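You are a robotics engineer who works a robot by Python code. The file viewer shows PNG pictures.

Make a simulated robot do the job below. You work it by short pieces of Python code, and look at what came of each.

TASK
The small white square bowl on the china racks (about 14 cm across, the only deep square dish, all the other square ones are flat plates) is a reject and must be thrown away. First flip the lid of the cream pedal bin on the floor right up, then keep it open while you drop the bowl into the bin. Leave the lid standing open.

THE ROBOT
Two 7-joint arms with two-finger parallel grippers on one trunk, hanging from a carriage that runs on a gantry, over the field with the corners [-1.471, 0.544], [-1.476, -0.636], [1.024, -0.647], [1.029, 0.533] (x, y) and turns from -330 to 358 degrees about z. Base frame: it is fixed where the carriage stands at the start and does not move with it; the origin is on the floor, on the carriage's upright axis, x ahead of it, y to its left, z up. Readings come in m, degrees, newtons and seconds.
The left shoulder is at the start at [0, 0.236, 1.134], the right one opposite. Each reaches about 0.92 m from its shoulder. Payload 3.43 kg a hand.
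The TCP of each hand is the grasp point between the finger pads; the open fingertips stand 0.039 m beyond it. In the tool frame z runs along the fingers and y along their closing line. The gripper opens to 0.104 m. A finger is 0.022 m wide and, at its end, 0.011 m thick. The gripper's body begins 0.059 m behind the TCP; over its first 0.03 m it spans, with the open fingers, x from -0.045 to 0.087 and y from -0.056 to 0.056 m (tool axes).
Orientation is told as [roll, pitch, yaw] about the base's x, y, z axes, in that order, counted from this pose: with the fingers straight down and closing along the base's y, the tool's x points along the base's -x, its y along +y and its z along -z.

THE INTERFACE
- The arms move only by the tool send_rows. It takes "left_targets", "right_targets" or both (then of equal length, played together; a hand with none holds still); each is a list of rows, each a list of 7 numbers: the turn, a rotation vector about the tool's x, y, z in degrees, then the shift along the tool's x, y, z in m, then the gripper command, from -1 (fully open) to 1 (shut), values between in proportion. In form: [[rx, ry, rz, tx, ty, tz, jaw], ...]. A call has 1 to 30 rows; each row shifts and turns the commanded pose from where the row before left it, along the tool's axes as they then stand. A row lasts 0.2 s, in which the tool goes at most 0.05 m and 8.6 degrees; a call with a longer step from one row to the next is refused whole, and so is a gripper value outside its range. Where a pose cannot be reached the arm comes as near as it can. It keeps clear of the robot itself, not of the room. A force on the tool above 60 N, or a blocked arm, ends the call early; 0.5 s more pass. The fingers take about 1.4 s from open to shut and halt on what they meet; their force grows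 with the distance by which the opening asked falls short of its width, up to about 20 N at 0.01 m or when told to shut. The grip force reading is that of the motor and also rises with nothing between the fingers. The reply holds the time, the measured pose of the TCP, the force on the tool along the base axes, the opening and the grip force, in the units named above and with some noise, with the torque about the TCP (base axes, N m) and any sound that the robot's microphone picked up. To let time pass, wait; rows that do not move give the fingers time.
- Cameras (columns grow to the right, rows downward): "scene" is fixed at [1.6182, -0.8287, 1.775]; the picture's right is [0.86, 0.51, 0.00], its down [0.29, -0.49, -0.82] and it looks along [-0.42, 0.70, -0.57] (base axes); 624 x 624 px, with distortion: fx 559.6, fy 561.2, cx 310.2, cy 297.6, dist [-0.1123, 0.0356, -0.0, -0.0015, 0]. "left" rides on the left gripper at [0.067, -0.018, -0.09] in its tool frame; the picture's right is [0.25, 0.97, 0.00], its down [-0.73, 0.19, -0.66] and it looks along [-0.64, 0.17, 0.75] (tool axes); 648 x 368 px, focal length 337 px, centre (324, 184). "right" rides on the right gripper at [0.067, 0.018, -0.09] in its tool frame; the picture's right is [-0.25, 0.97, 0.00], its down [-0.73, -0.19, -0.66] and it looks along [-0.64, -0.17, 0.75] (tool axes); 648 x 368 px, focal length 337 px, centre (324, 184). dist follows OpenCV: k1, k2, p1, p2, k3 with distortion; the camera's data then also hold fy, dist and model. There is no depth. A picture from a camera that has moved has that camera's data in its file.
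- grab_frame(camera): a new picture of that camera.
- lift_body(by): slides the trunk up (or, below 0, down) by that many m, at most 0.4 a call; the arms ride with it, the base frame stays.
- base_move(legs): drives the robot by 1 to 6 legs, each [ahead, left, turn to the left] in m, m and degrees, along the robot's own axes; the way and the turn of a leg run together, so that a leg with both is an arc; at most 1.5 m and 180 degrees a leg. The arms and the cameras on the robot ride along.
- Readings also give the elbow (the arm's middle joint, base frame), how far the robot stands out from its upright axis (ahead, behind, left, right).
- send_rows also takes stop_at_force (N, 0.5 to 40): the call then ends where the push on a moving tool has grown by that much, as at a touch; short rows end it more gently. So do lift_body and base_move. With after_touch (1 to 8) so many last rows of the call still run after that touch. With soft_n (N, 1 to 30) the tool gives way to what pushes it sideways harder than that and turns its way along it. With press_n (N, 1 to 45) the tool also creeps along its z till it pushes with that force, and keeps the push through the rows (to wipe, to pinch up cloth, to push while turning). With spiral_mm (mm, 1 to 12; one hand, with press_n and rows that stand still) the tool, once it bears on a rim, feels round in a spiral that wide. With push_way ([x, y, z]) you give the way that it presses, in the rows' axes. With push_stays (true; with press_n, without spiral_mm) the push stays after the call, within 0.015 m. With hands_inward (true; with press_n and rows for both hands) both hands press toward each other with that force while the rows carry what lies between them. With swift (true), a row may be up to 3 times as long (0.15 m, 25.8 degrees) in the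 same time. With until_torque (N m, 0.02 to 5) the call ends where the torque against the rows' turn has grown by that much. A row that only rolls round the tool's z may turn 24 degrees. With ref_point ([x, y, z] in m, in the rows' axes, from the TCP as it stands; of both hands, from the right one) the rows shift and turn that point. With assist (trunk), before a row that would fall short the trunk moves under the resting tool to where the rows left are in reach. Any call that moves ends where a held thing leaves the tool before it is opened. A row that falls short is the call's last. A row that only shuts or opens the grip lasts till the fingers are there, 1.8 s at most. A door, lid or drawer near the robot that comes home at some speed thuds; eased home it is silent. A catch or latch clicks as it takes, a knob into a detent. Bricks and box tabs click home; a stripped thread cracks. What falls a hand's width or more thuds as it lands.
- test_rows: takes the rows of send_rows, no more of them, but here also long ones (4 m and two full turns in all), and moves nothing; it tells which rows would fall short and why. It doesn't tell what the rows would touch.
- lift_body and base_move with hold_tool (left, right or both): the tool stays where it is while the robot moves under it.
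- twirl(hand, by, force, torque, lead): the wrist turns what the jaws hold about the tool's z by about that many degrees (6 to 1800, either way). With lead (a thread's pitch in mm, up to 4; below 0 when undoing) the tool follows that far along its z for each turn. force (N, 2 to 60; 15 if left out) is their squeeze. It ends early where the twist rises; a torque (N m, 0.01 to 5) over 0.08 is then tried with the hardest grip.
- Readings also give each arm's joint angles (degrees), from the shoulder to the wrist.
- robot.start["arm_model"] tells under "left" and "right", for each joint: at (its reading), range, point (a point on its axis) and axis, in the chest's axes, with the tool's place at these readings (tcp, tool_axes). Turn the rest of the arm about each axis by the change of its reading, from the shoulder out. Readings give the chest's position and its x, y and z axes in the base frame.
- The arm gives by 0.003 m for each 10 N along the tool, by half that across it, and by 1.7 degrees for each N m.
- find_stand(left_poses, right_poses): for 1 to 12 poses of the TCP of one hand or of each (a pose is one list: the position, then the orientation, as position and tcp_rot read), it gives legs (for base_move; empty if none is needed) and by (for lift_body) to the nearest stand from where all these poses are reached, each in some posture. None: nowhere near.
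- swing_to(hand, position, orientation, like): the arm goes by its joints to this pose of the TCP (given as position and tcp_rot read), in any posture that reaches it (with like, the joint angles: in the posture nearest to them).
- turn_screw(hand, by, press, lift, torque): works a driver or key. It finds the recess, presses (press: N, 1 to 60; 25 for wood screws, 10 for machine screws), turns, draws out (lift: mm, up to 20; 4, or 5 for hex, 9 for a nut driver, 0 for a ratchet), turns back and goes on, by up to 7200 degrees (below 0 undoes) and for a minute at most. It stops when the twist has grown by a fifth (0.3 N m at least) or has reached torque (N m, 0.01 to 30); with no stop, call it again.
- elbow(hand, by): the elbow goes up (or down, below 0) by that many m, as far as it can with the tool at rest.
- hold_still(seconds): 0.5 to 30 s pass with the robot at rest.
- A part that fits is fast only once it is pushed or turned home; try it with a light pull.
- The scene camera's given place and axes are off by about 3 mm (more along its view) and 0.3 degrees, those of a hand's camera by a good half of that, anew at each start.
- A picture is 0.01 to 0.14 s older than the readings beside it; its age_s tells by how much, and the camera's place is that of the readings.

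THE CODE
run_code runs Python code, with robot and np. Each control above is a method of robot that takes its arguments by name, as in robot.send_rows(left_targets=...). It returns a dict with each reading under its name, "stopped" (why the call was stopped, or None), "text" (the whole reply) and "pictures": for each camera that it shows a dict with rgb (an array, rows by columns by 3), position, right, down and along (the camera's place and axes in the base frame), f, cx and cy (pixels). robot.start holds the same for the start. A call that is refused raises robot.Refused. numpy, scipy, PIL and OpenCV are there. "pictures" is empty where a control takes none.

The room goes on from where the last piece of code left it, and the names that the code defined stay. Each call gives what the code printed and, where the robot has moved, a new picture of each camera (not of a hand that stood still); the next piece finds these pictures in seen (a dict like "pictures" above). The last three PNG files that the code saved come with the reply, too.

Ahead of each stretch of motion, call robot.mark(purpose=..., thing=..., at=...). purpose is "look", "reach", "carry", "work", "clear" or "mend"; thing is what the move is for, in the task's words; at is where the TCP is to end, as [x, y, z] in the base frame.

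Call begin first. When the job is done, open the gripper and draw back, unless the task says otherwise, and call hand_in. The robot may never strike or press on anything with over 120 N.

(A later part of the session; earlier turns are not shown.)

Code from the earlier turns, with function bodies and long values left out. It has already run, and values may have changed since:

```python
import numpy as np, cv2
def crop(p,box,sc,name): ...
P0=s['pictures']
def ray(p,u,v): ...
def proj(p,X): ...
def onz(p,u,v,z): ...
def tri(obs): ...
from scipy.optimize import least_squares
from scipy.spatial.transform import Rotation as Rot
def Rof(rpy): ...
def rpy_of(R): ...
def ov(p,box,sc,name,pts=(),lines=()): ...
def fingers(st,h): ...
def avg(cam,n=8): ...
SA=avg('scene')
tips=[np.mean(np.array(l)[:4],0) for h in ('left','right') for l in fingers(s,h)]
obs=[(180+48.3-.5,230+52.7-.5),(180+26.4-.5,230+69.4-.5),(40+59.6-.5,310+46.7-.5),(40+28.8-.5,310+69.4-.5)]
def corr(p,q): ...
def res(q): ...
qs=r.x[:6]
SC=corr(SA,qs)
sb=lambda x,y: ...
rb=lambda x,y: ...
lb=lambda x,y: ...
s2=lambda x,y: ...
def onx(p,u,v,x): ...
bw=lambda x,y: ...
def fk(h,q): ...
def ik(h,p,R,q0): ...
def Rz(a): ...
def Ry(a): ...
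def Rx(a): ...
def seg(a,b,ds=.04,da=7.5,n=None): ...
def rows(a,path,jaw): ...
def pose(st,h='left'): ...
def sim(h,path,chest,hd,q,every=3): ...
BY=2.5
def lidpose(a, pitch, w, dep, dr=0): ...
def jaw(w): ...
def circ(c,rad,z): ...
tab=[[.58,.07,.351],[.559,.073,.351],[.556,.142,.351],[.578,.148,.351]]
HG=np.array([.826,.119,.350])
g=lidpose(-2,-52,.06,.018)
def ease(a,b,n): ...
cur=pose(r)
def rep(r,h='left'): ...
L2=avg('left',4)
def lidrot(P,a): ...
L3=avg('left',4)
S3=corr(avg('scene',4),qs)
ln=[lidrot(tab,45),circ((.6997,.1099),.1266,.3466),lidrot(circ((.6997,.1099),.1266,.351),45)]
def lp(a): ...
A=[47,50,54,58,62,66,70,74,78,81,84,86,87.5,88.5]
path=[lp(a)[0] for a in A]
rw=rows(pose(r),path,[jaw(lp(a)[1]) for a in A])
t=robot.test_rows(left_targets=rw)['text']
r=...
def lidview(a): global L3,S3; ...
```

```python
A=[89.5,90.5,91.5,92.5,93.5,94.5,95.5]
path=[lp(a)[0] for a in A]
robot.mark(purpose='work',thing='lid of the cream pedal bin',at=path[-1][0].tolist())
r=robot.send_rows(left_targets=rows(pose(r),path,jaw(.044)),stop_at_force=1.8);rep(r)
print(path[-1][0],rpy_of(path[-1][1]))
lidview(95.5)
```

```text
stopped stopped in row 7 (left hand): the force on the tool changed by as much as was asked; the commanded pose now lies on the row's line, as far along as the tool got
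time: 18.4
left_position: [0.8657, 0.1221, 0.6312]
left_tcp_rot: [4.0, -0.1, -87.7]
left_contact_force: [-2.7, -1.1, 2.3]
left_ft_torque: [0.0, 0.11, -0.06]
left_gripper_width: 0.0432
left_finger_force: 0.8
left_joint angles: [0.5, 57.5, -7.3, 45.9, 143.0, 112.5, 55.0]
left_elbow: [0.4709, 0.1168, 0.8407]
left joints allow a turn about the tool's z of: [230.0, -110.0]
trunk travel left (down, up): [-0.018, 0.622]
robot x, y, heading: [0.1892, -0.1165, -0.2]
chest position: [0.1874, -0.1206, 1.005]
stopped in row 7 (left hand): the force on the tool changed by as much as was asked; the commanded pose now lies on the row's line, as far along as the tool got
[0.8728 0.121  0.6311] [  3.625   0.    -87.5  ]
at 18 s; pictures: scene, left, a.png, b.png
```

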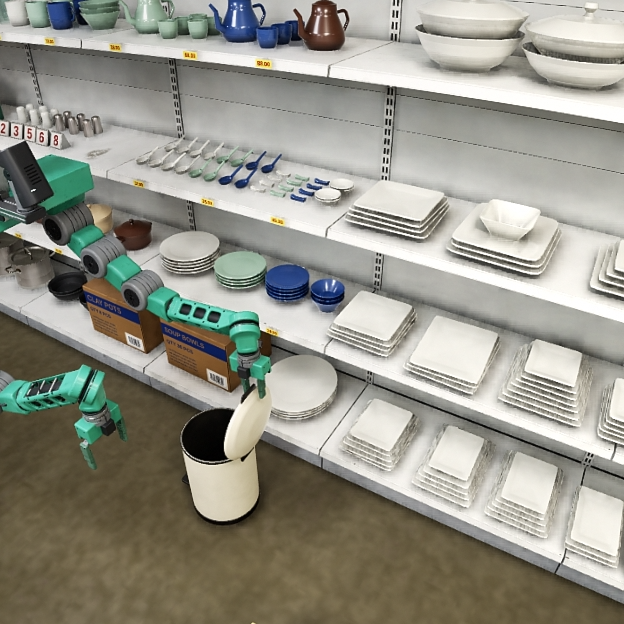

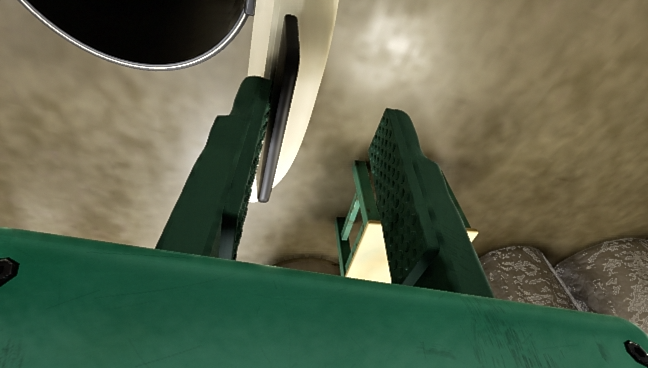

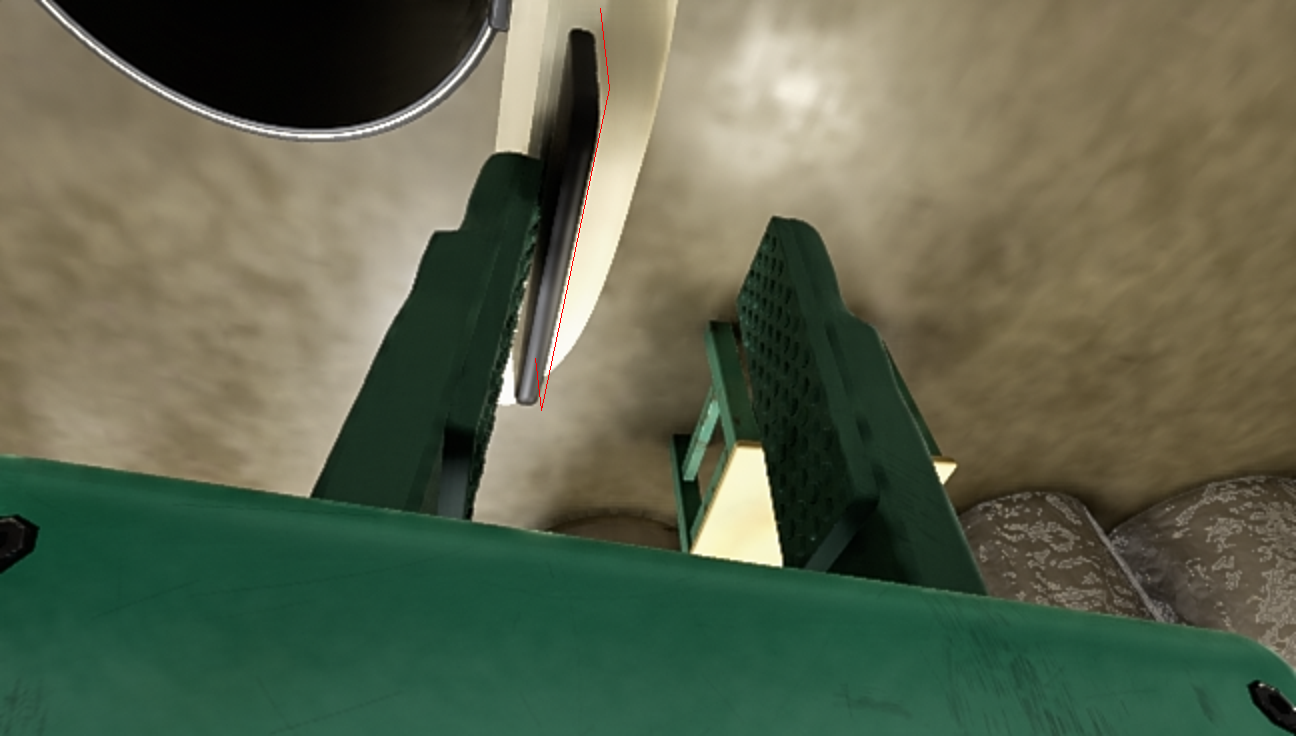

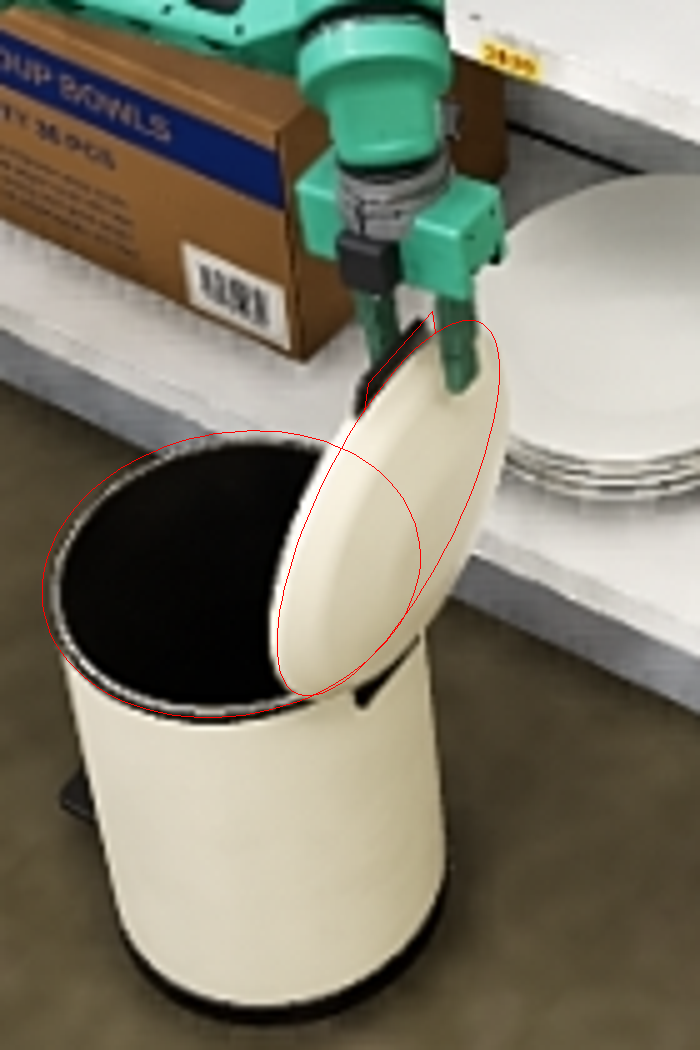

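```python
cur=pose(r)
tg=(cur[0]+[0,0,.004],cur[1])
robot.mark(purpose='clear',thing='lid of the cream pedal bin',at=tg[0].tolist())
r=robot.send_rows(left_targets=rows(cur,seg(cur,tg,n=5),[jaw(w) for w in (.05,.058,.066,.07,.07)]));rep(r)
lidview(94)
```

```text
stopped None
time: 20.8
left_position: [0.8665, 0.123, 0.636]
left_tcp_rot: [4.0, -0.1, -87.7]
left_contact_force: [0.8, 0.0, -0.5]
left_ft_torque: [-0.02, 0.02, 0.02]
left_gripper_width: 0.0694
left_finger_force: 0.1
left_joint angles: [0.6, 57.6, -7.1, 46.0, 142.7, 113.2, 54.6]
left_elbow: [0.4756, 0.1168, 0.843]
left joints allow a turn about the tool's z of: [230.0, -110.0]
trunk travel left (down, up): [-0.018, 0.622]
robot x, y, heading: [0.1892, -0.1165, -0.2]
chest position: [0.1883, -0.1204, 1.0051]
at 21 s; pictures: scene, left, a.png, b.png
```

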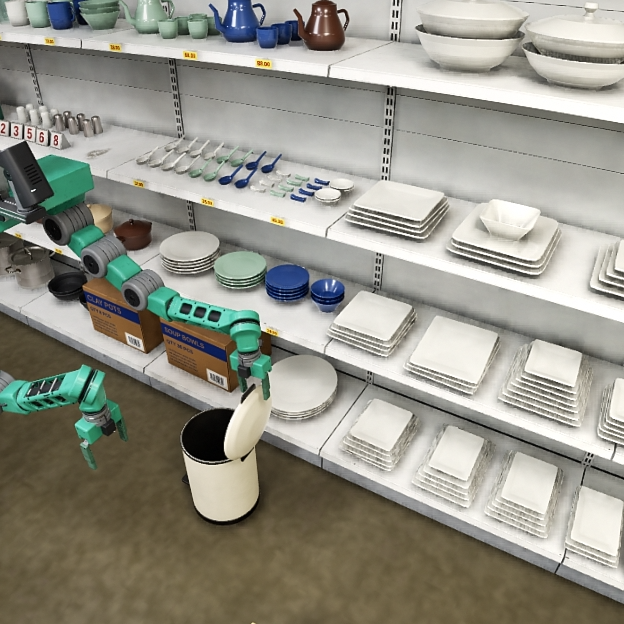

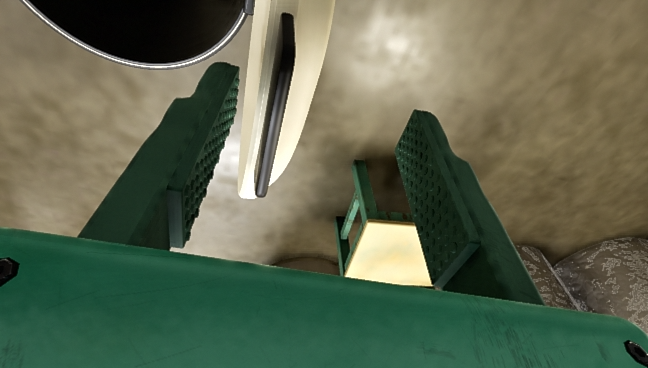

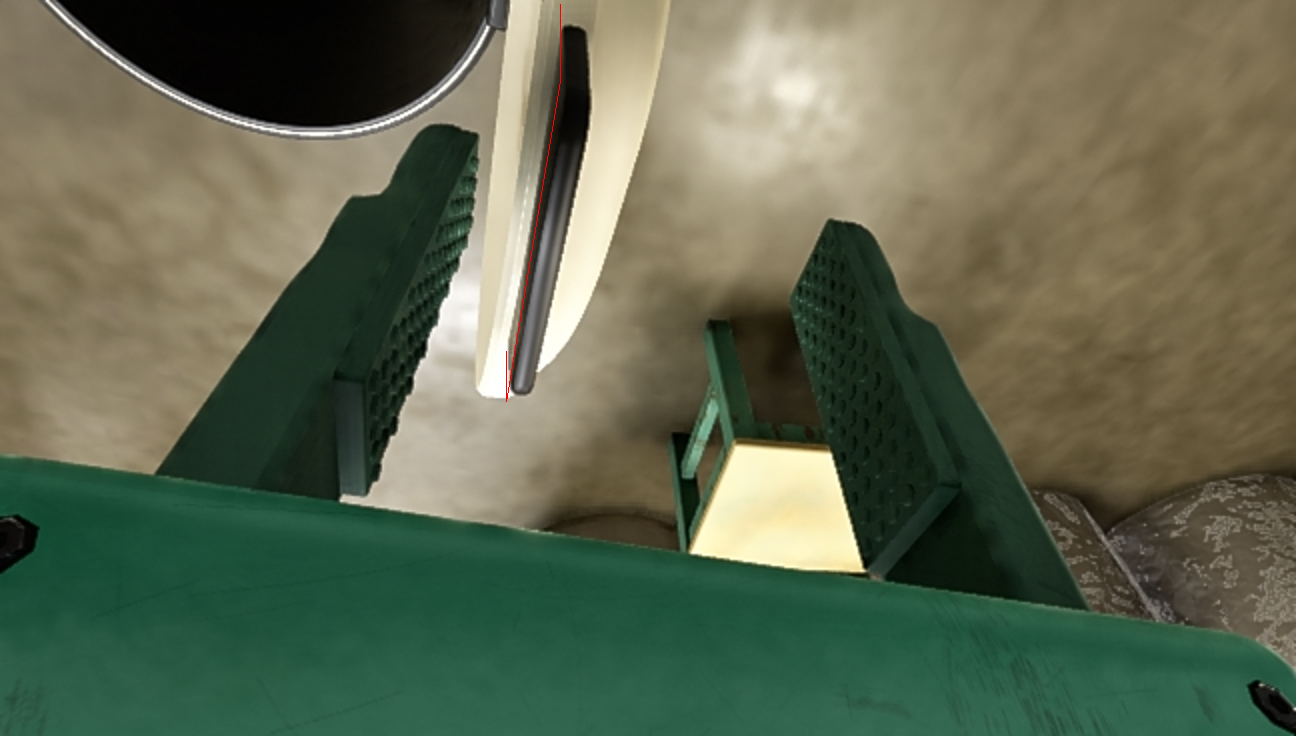

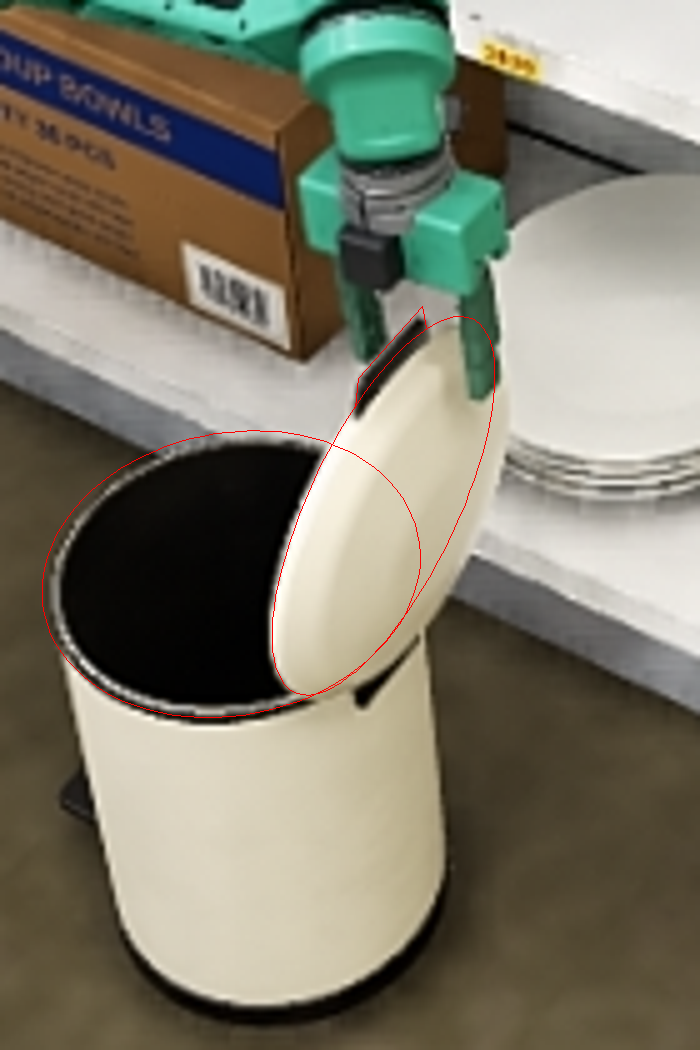

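```python
chest=np.array([.188,-.12,1.405])
cur=(pose(r)[0]+[0,0,.4],pose(r)[1])
Rg=Rof([27,0,0])
via=(np.array([.69,.33,1.24]),Rg)
q=sim('left',seg(cur,via),chest,0,r['left_joint angles'])
D=np.array([.69,0,0]);chest=chest+D
q=sim('left',seg((via[0]+D,Rg),([1.40,.52,1.14],Rg)),chest,0,q)
chest=np.array([.3,-.12,1.05])
q=sim('left',seg(([.70,.05,.8],Rg),([.70,.06,.33],Rof([5,0,0]))),chest,0,q)
# bin rim from the hand camera
rimobs=[(L3,x/2-.5,y/2-.5) for x,y in [(52,2),(100,50),(160,94),(230,122),(305,133),(380,122),(440,92),(485,45)]]
def res(q): return [np.linalg.norm(onz(*o,.348)[:2]-q[:2])-q[2] for o in rimobs]
f=least_squares(res,[.7,.1,.12]);print(f.x,f.fun)
```

```text
0 [  1.  51.  -4.  55. 137. 120.  56.] 0.0 elb [0.46 0.12 1.22] wr [0.83 0.13 1.27]
3 [  4.  39.   3.  72. 121. 135.  62.] 0.0 elb [0.43 0.13 1.19] wr [0.78 0.15 1.31]
6 [  6.  33.  10.  81. 103. 150.  64.] 0.0 elb [0.41 0.14 1.18] wr [0.74 0.18 1.35]
9 [  9.  24.  26.  78.  82. 164.  62.] 0.0 elb [0.4  0.15 1.18] wr [0.71 0.2  1.39]
12 [ 13.  11.  59.  58.  76. 164.  76.] 0.0 elb [0.38 0.16 1.23] wr [0.69 0.23 1.43]
0 [ 16.  15.  51.  62.  84. 157.  81.] 0.0 elb [1.07 0.17 1.22] wr [1.38 0.26 1.41]
3 [ 25.  25.  34.  61. 104. 135.  94.] 0.0 elb [1.08 0.21 1.21] wr [1.39 0.36 1.36]
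5 [ 30.  33.  26.  55. 115. 122. 101.] 0.0 elb [1.09 0.24 1.22] wr [1.4  0.42 1.33]
0 [-21. -34.  89.  56.  79. 164. 116.] 0.0 elb [0.36 0.09 0.85] wr [ 0.7  -0.04  0.95]
3 [-19. -26.  59.  71. 105. 141. 138.] 0.0 elb [0.35 0.1  0.79] wr [ 0.7  -0.02  0.85]
6 [-16. -21.  43.  69. 127. 117. 156.] 0.0 elb [0.34 0.11 0.76] wr [0.7  0.   0.73]
9 [-13. -11.  29.  58. 143.  93. 167.] 0.0 elb [0.35 0.1  0.75] wr [0.7  0.03 0.62]
11 [-11.   1.  18.  45. 153.  76. 172.] 0.0 elb [0.39 0.1  0.75] wr [0.7  0.04 0.54]
[0.7008 0.1134 0.1201] [-0.0022  0.0004  0.0027  0.0011 -0.001  -0.0019 -0.0006  0.0015]
at 21 s; pictures: none, as the robot has not moved
```

```python
robot.mark(purpose='clear',thing='lid of the cream pedal bin',at=(pose(r)[0]+[0,0,.4]).tolist())
r=robot.lift_body(by=.4);rep(r)
cur=pose(r);via=(np.array([.70,.32,1.22]),Rg)
path=seg(cur,via,da=7.5)
rw=rows(cur,path,np.linspace(jaw(.07),jaw(.05),len(path)))
print(robot.test_rows(left_targets=rw)['text'])
```

```text
stopped None
time: 26.2
left_position: [0.8674, 0.1219, 1.034]
left_tcp_rot: [4.0, -0.1, -87.7]
left_contact_force: [-0.2, 0.0, 0.6]
left_ft_torque: [0.01, 0.01, -0.02]
left_gripper_width: 0.0694
left_finger_force: 0.1
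left_joint angles: [0.6, 60.5, -12.7, 48.6, 142.8, 113.0, 54.7]
left_elbow: [0.4743, 0.1185, 1.2463]
trunk travel left (down, up): [-0.418, 0.222]
robot x, y, heading: [0.1892, -0.1165, -0.2]
chest position: [0.1889, -0.1219, 1.4053]
every row is in reach
at 26 s; pictures: scene, right, left
```

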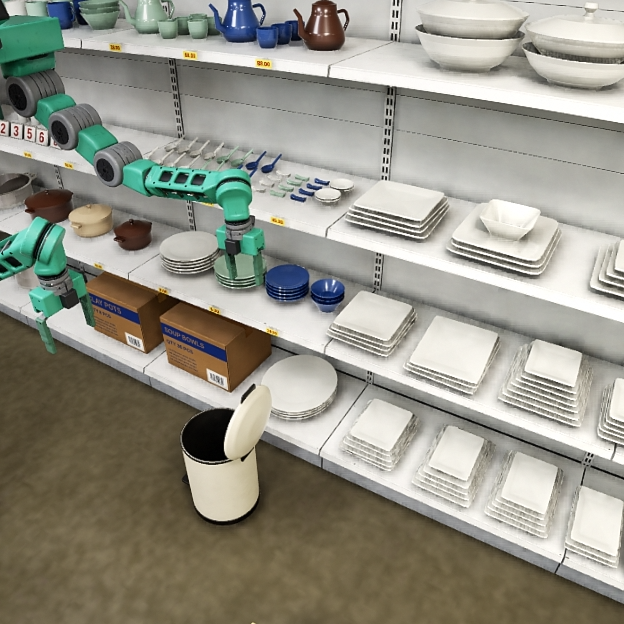

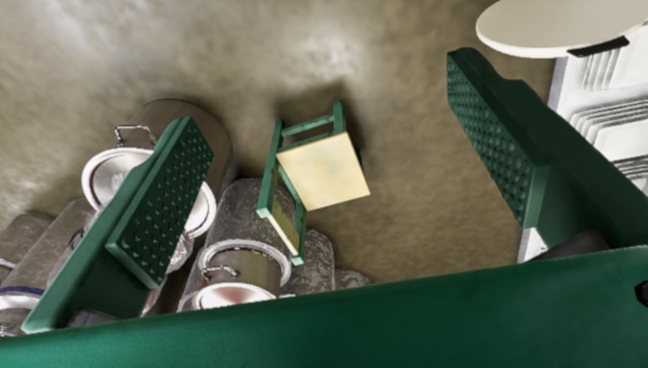

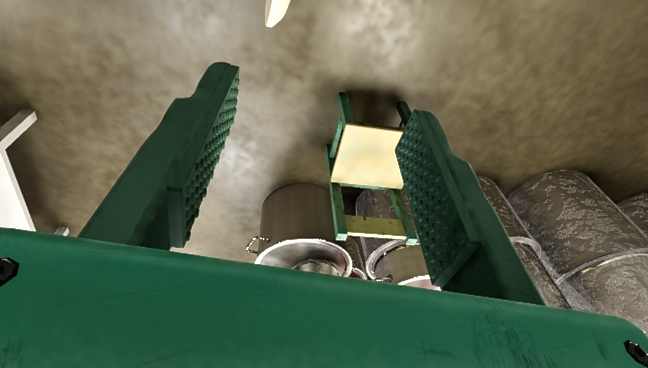

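```python
robot.mark(purpose='reach',thing='small white square bowl',at=[1.38,.32,1.22])
r=robot.send_rows(left_targets=rw);rep(r)
if r['stopped'] is None and abs(r['left_position'][1]-.32)<.015:
    r=robot.base_move(legs=[[.68,0,0]]);rep(r)
L4=avg('left',6);S4=corr(avg('scene',4),qs)
crop(L4,(0,0,648,368),2,'a.png')
```

```text
stopped None
time: 29.4
left_position: [0.6981, 0.3179, 1.2226]
left_tcp_rot: [26.9, 0.1, 0.3]
left_contact_force: [-1.3, -0.7, -0.4]
left_ft_torque: [0.02, 0.0, -0.05]
left_gripper_width: 0.0516
left_finger_force: 0.0
left_joint angles: [11.8, 13.3, 52.1, 62.2, 74.4, 165.0, 76.5]
left_elbow: [0.3853, 0.1572, 1.2149]
left joints allow a turn about the tool's z of: [280.0, -90.0]
trunk travel left (down, up): [-0.418, 0.222]
robot x, y, heading: [0.1892, -0.1165, -0.2]
chest position: [0.1888, -0.122, 1.405]
stopped None
time: 33.2
left_position: [1.372, 0.3174, 1.2213]
left_tcp_rot: [26.9, 0.2, 0.3]
left_contact_force: [0.0, -0.4, 0.1]
left_ft_torque: [0.0, -0.02, 0.0]
left_gripper_width: 0.0516
left_finger_force: 0.0
left_joint angles: [11.8, 13.5, 51.9, 62.2, 74.4, 165.0, 76.5]
left_elbow: [1.0594, 0.1557, 1.2123]
trunk travel left (down, up): [-0.418, 0.222]
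robot x, y, heading: [0.8649, -0.1229, -0.1]
chest position: [0.863, -0.1207, 1.4052]
at 33 s; pictures: scene, right, left, a.png
```

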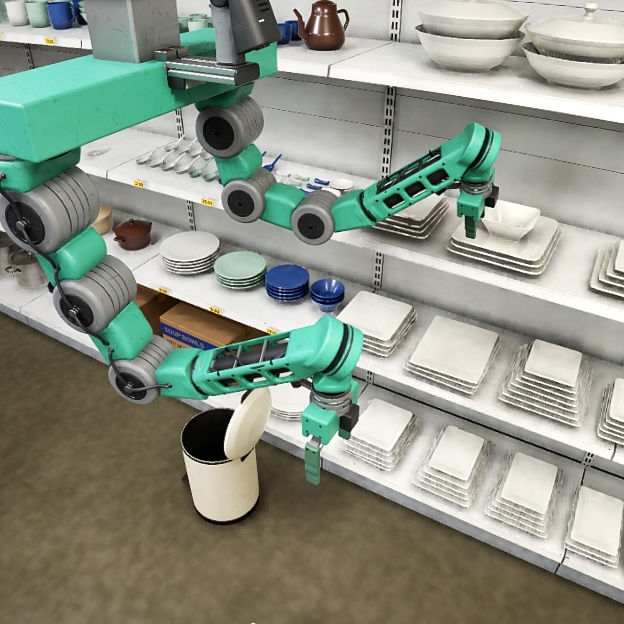

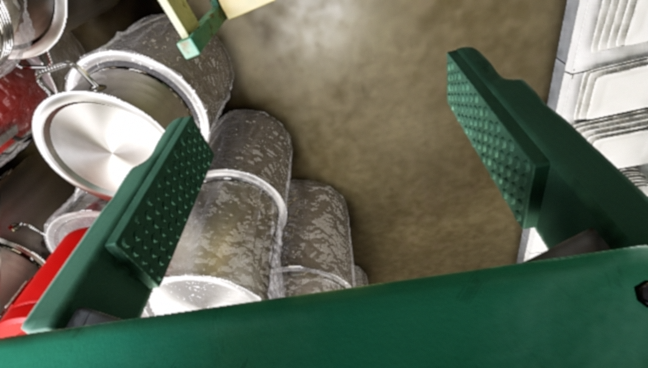

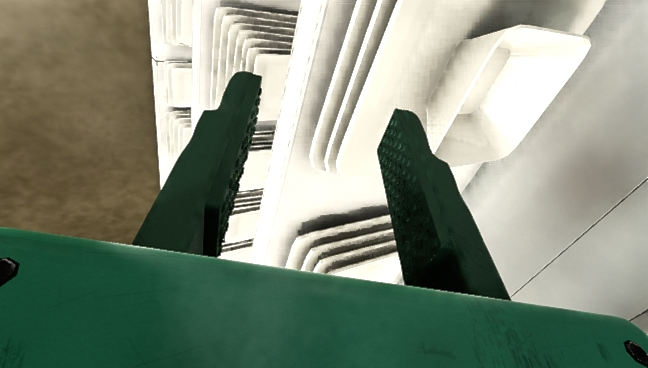

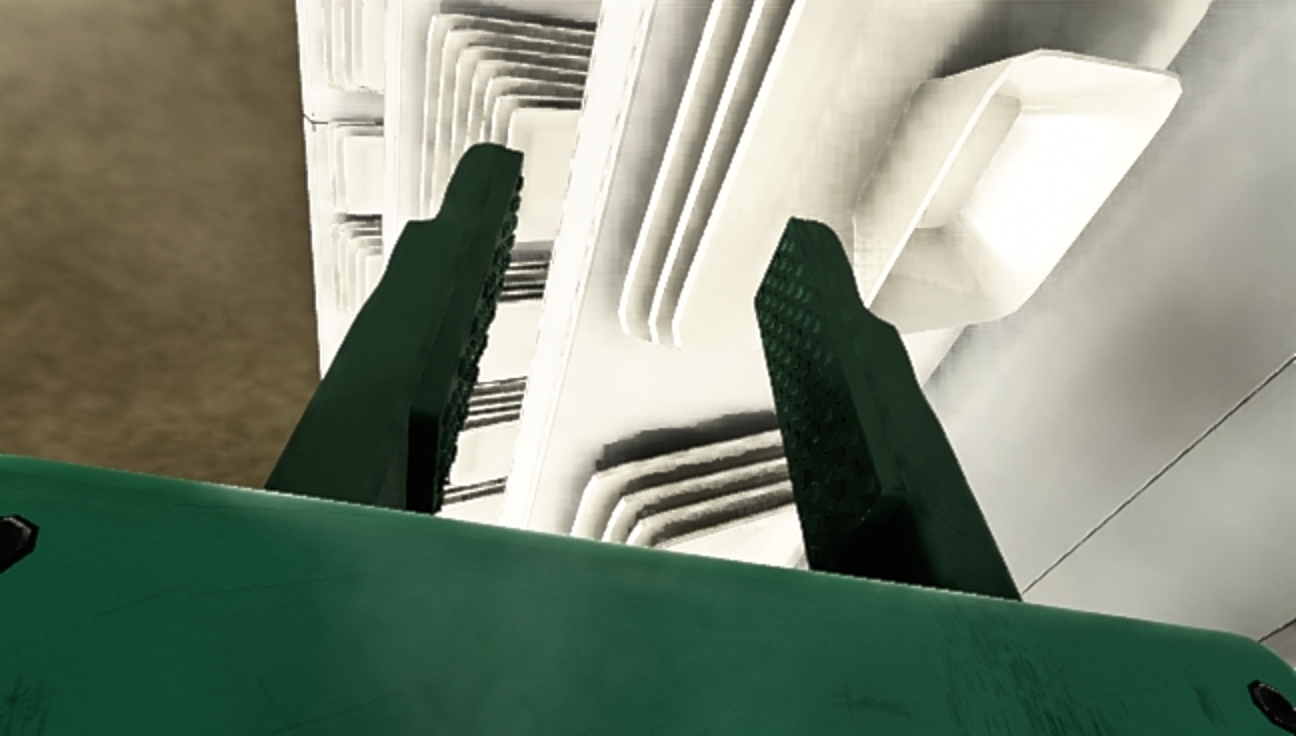

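```python
l4=lambda x,y:(L4,x/2-.5,y/2-.5)
rim=[l4(*p) for p in [(1000,76),(950,160),(900,245),(1080,56),(1150,68),(1165,118),(1100,203),(1045,280),(980,323),(930,330)]]+\
    [bw(*p) for p in [(300,424),(500,480),(700,528),(830,480),(880,375),(800,263),(600,217),(450,182),(280,232),(220,312)]]
def sq(P,c,yaw,h):
    d=np.abs(Rz(-yaw)[:2,:2]@(P[:2]-c));return d.max()-h
def res(q): return [sq(onz(*o,q[2]),q[:2],q[3],q[4]) for o in rim]
f=least_squares(res,[1.405,.575,1.14,0,.07],x_scale=[.01,.01,.01,5,.01]);print(f.x,f.fun)
B=f.x
def sql(c,z,yaw,h): return [np.r_[c+Rz(yaw)[:2,:2]@np.array([a*h,b*h]),z] for a,b in [(-1,-1),(1,-1),(1,1),(-1,1),(-1,-1)]]
print(tri([l4(918,84),bw(305,590)]),tri([l4(855,215),bw(640,665)]))
ln=[sql(B[:2],B[2],B[3],B[4]),sql(B[:2],B[2]-.06,B[3],.042)]
ov(L4,(400,0,620,190),5,'a.png',lines=ln);ov(SC,(465,185,555,255),12,'b.png',lines=ln)
ov(S4,(440,170,530,260),10,'c.png',lines=fingers(r,'left'))
```

```text
[ 1.4052  0.5632  1.1423 -2.1229  0.0672] [ 0.0066  0.0063  0.0055  0.0005  0.0028 -0.0137 -0.0131 -0.0079 -0.0071
 -0.0059 -0.0026 -0.0012 -0.0036  0.0026 -0.0006  0.0125  0.0104  0.0091
  0.0005 -0.0011]
(array([1.3705, 0.5233, 1.0901]), [array([1.8, 2.6]), array([-0.8,  0.8])]) (array([1.4416, 0.5389, 1.0823]), [array([3.2, 3.6]), array([-1.2,  1.5])])
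at 33 s; pictures: a.png, b.png, c.png
```

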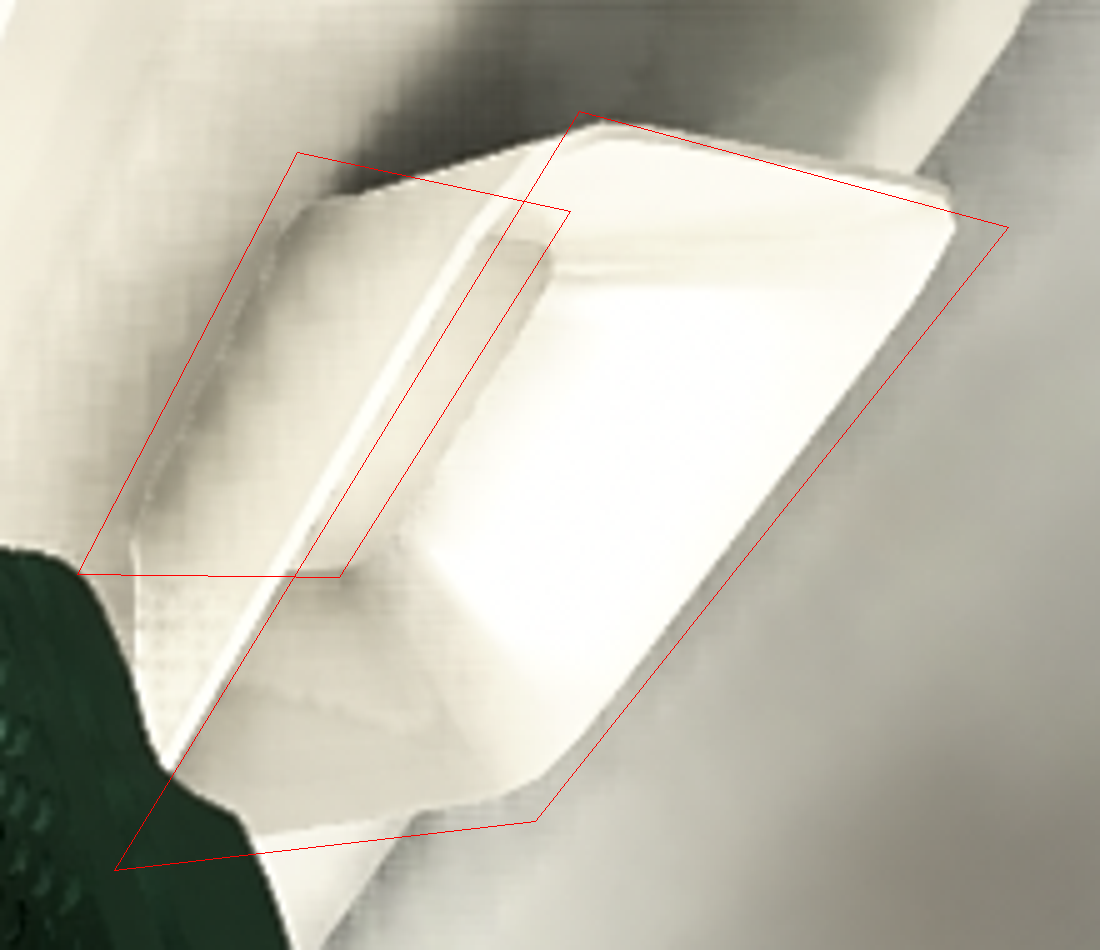

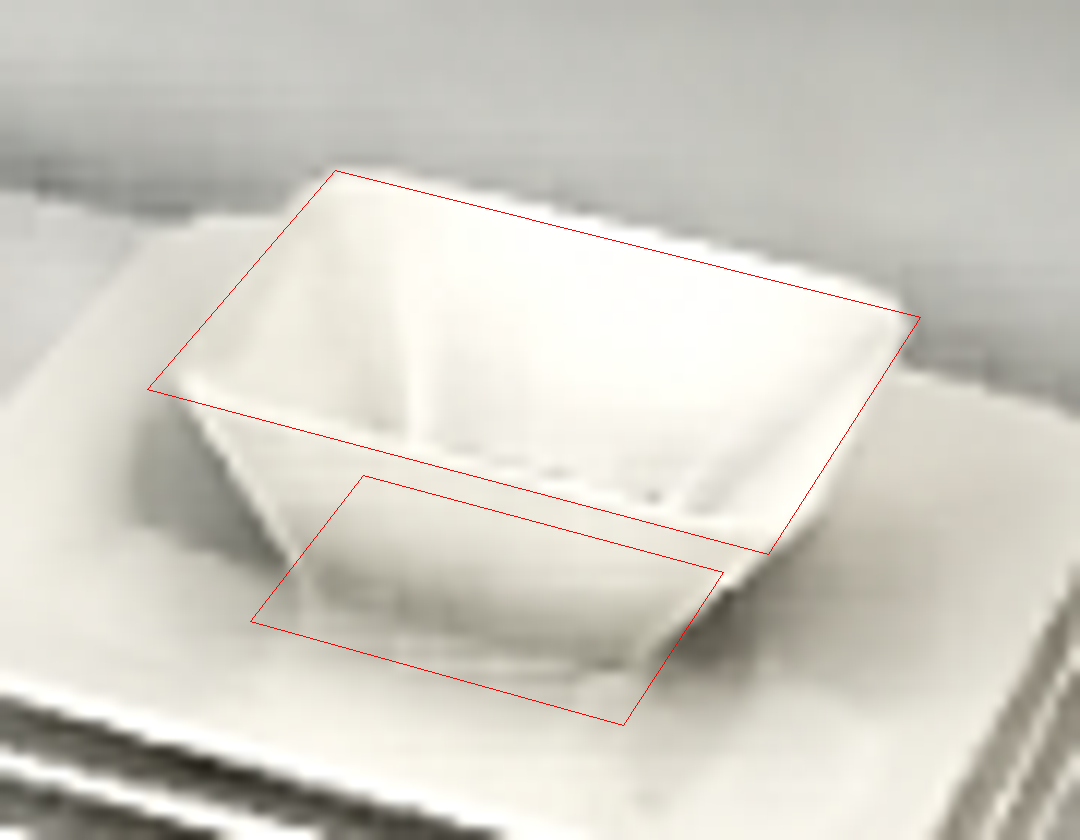

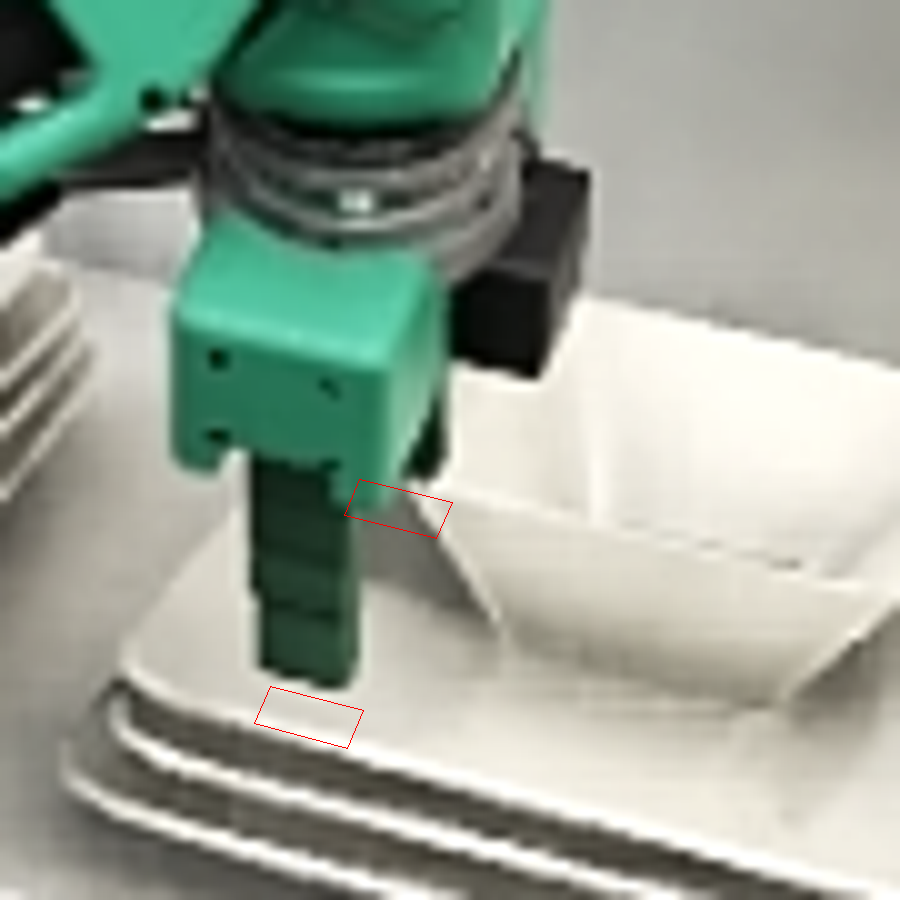

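```python
p,R=pose(r)
tp=p+R@[0,-(.0258+.011),.037]
def res(q):
    C=corr(P0['scene'],q)
    return np.r_[((proj(C,tips)-obs)/1.).ravel(),(proj(C,tp)[0]-[440+30.2-.5,170+67.8-.5])/.4,q/np.array([.4]*3+[5]*3)]
f=least_squares(res,np.zeros(6));qs2=f.x;print(qs2,f.fun)
SC2=corr(SA,qs2)
bw=lambda x,y:(SC2,465+x/12-.5,185+y/12-.5)
l5=lambda x,y:(L4,400+x/5-.5,y/5-.5)
rim=[l5(*p) for p in [(470,226),(350,425),(200,690),(700,138),(880,172),(900,312),(750,515),(600,712),(430,812),(300,833)]]+\
    [bw(*p) for p in [(300,428),(500,484),(700,532),(830,480),(880,375),(800,263),(600,217),(450,182),(280,232),(220,312)]]
def res(q): return [sq(onz(*o,q[2]),q[:2],q[3],q[4]) for o in rim]
f=least_squares(res,[1.405,.555,1.14,0,.07],x_scale=[.01,.01,.01,5,.01]);print(f.x,f.fun)
B=f.x
print(tri([l5(295,212),bw(305,590)]),tri([l5(135,540),bw(640,665)]))
ln=[sql(B[:2],B[2],B[3],B[4]),sql(B[:2],B[2]-.055,B[3],.038)]
ov(L4,(400,0,620,190),5,'a.png',lines=ln);ov(SC2,(465,185,555,255),12,'b.png',lines=ln)
SC=SC2
for n,p in dict(sh2top=(657,456),sh3top=(660,132),sh3bot=(658,154)).items(): print(n,onx(*s2(*p),.95))
```

```text
[ 0.0864  0.5979 -0.5644  1.2269  0.4743 -4.0107] [-0.0231 -1.3191 -0.1474 -0.7111  0.0846  0.0648  0.2993  0.3995 -0.0284
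  0.5362  0.2159  1.4947 -1.411   0.2454  0.0949 -0.8021]
[ 1.4099  0.5788  1.1264 -1.6187  0.0714] [-0.0044 -0.0039 -0.0058 -0.0012  0.0005  0.0038  0.0068  0.0084  0.0012
  0.0031  0.0048  0.0076  0.0065 -0.0034 -0.0056 -0.0043 -0.0049 -0.005
 -0.0016 -0.0024]
(array([1.3728, 0.5385, 1.0732]), [array([-1.1, -1.6]), array([ 0.5, -0.5])]) (array([1.4454, 0.5467, 1.0695]), [array([-0.3, -0.3]), array([ 0.1, -0.1])])
sh2top [0.95   0.4104 1.0381]
sh3top [0.95   0.4111 1.4773]
sh3bot [0.95   0.4064 1.4521]
at 33 s; pictures: a.png, b.png
```

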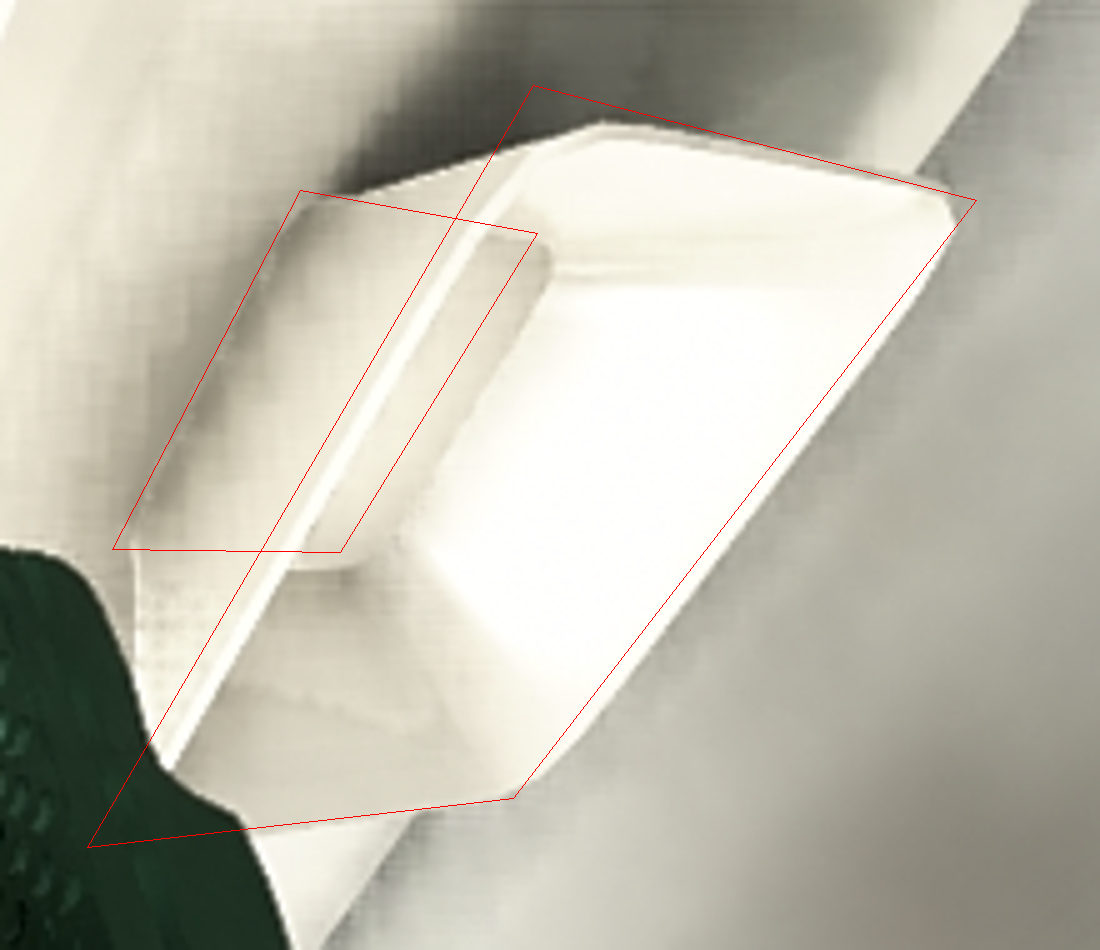

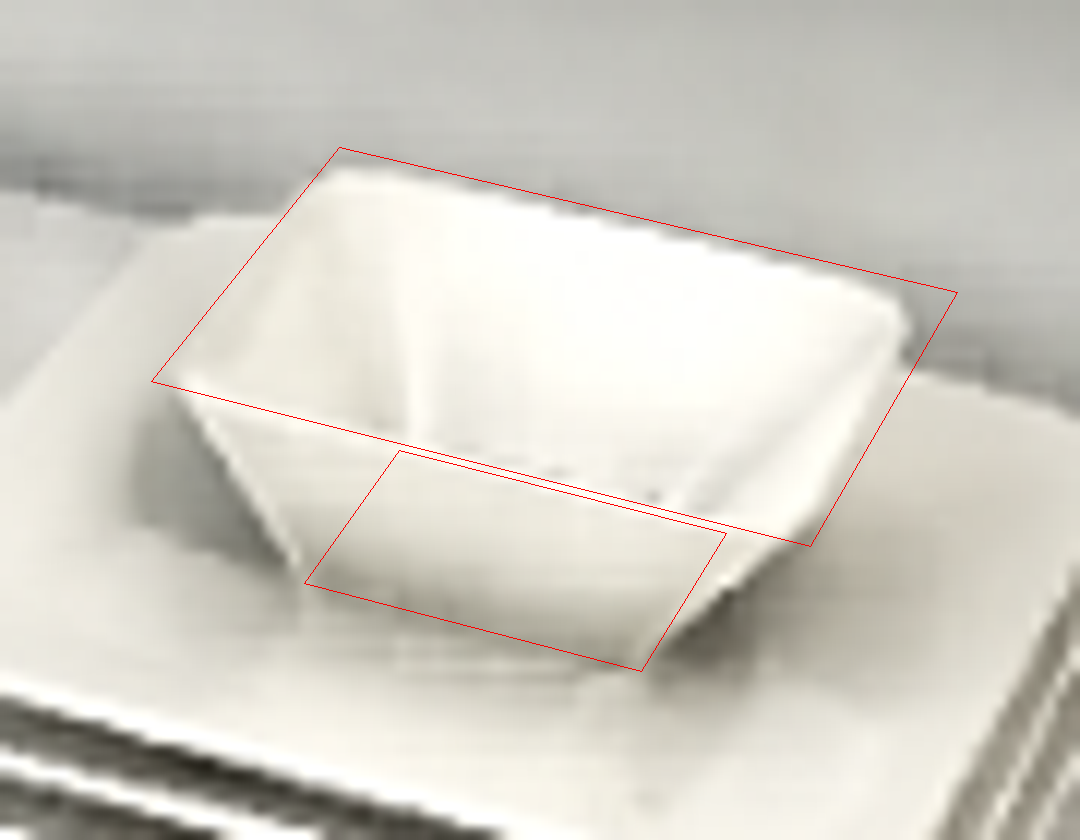

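```python
S5=corr(avg('scene',3),qs2)
p,R=pose(r);W=p-R[:,2]*.2145
def ring(P,c,rad):
    d=c-P['position'];d/=np.linalg.norm(d);a=np.cross(d,[0,0,1]);a/=np.linalg.norm(a);b=np.cross(d,a)
    return [c+rad*(a*np.cos(t)+b*np.sin(t)) for t in np.linspace(0,6.29,50)]
ov(S5,(400,100,540,250),6,'a.png',pts=[W],lines=[ring(S5,W,.05)])
pr,Rr=pose(r,'right');W=pr-Rr[:,2]*.2145
ov(S5,(240,290,400,490),5,'b.png',pts=[W],lines=[ring(S5,W,.05)]+fingers(r,'right'))
```

```text
at 33 s; pictures: a.png, b.png
```

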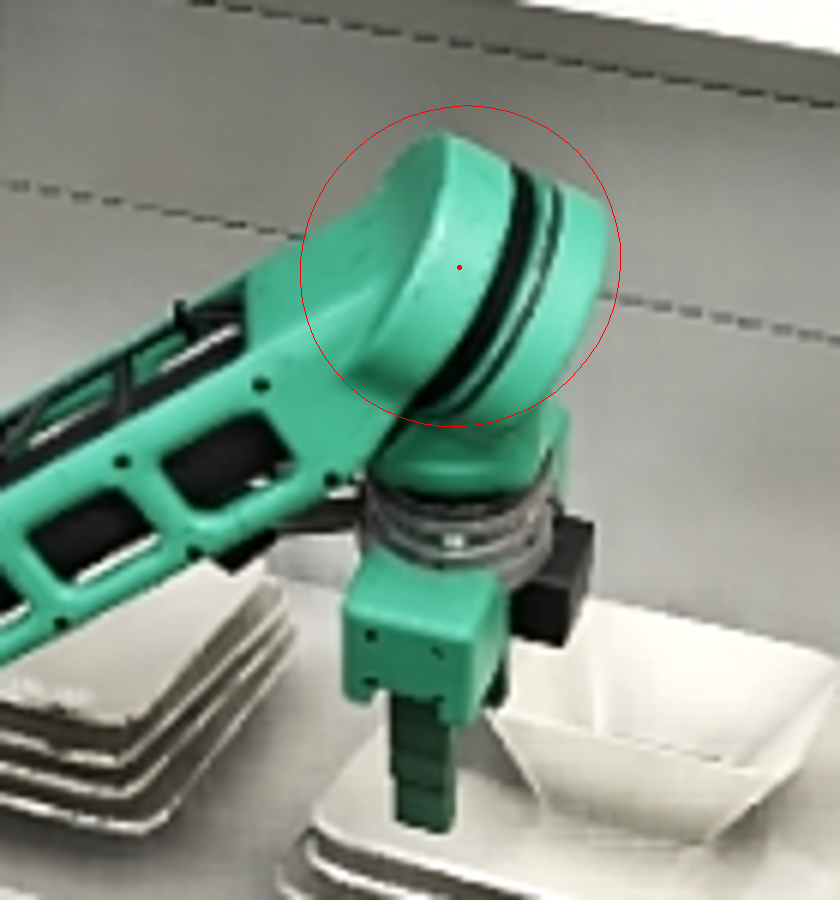

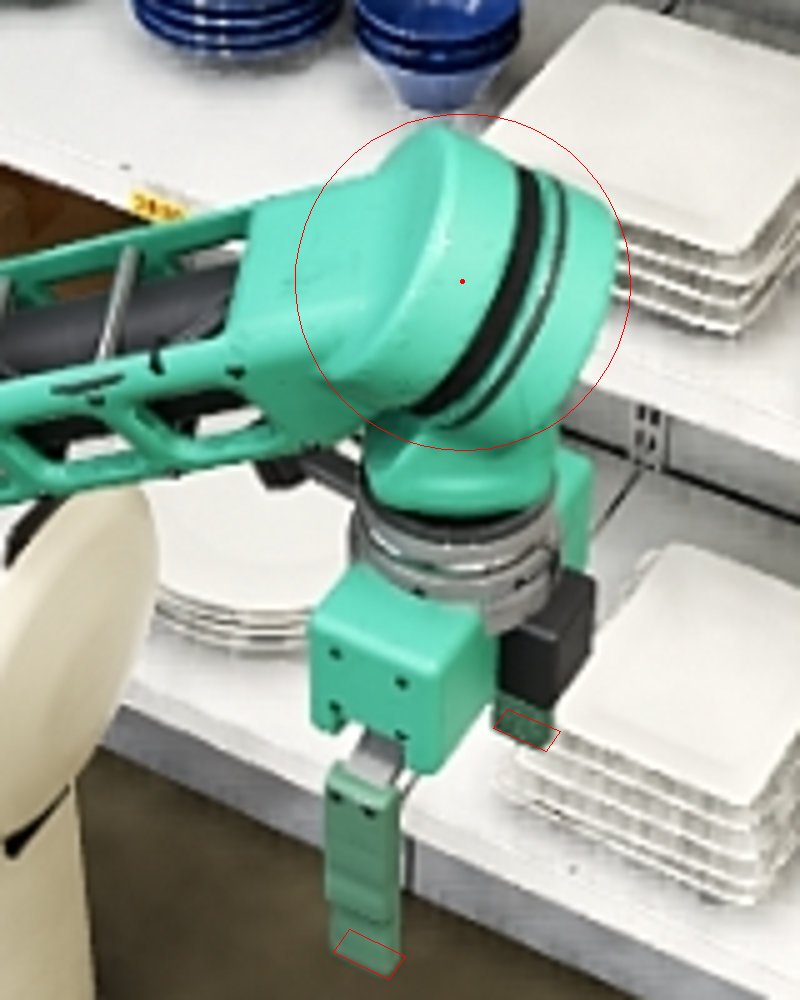

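```python
Rg=Rof([30,0,-1.6]);rimp=np.array([1.406,.503,1.131])
pre=(rimp-Rg[:,2]*.07,Rg)
robot.mark(purpose='reach',thing='small white square bowl',at=pre[0].tolist())
cur=pose(r);rw=rows(cur,ease(cur,pre,8),jaw(.05))
t=robot.test_rows(left_targets=rw)['text'];print(t)
if t.startswith('every row'):
    r=robot.send_rows(left_targets=rw);rep(r)
print(pre[0])
L6=avg('left',6)
ov(L6,(200,0,560,280),3.5,'a.png',lines=ln)
```

```text
every row is in reach
stopped None
time: 35.2
left_position: [1.4065, 0.4684, 1.1924]
left_tcp_rot: [29.8, 0.1, -1.6]
left_contact_force: [0.4, 0.4, -1.0]
left_ft_torque: [0.0, -0.01, 0.02]
left_gripper_width: 0.0516
left_finger_force: 0.1
left_joint angles: [24.6, 32.2, 30.4, 56.9, 105.5, 130.2, 96.4]
left_elbow: [1.0874, 0.2191, 1.2292]
left joints allow a turn about the tool's z of: [280.0, -80.0]
trunk travel left (down, up): [-0.418, 0.222]
robot x, y, heading: [0.8653, -0.1229, -0.1]
chest position: [0.8632, -0.1216, 1.4052]
[1.405  0.468  1.1916]
at 35 s; pictures: scene, left, a.png
```

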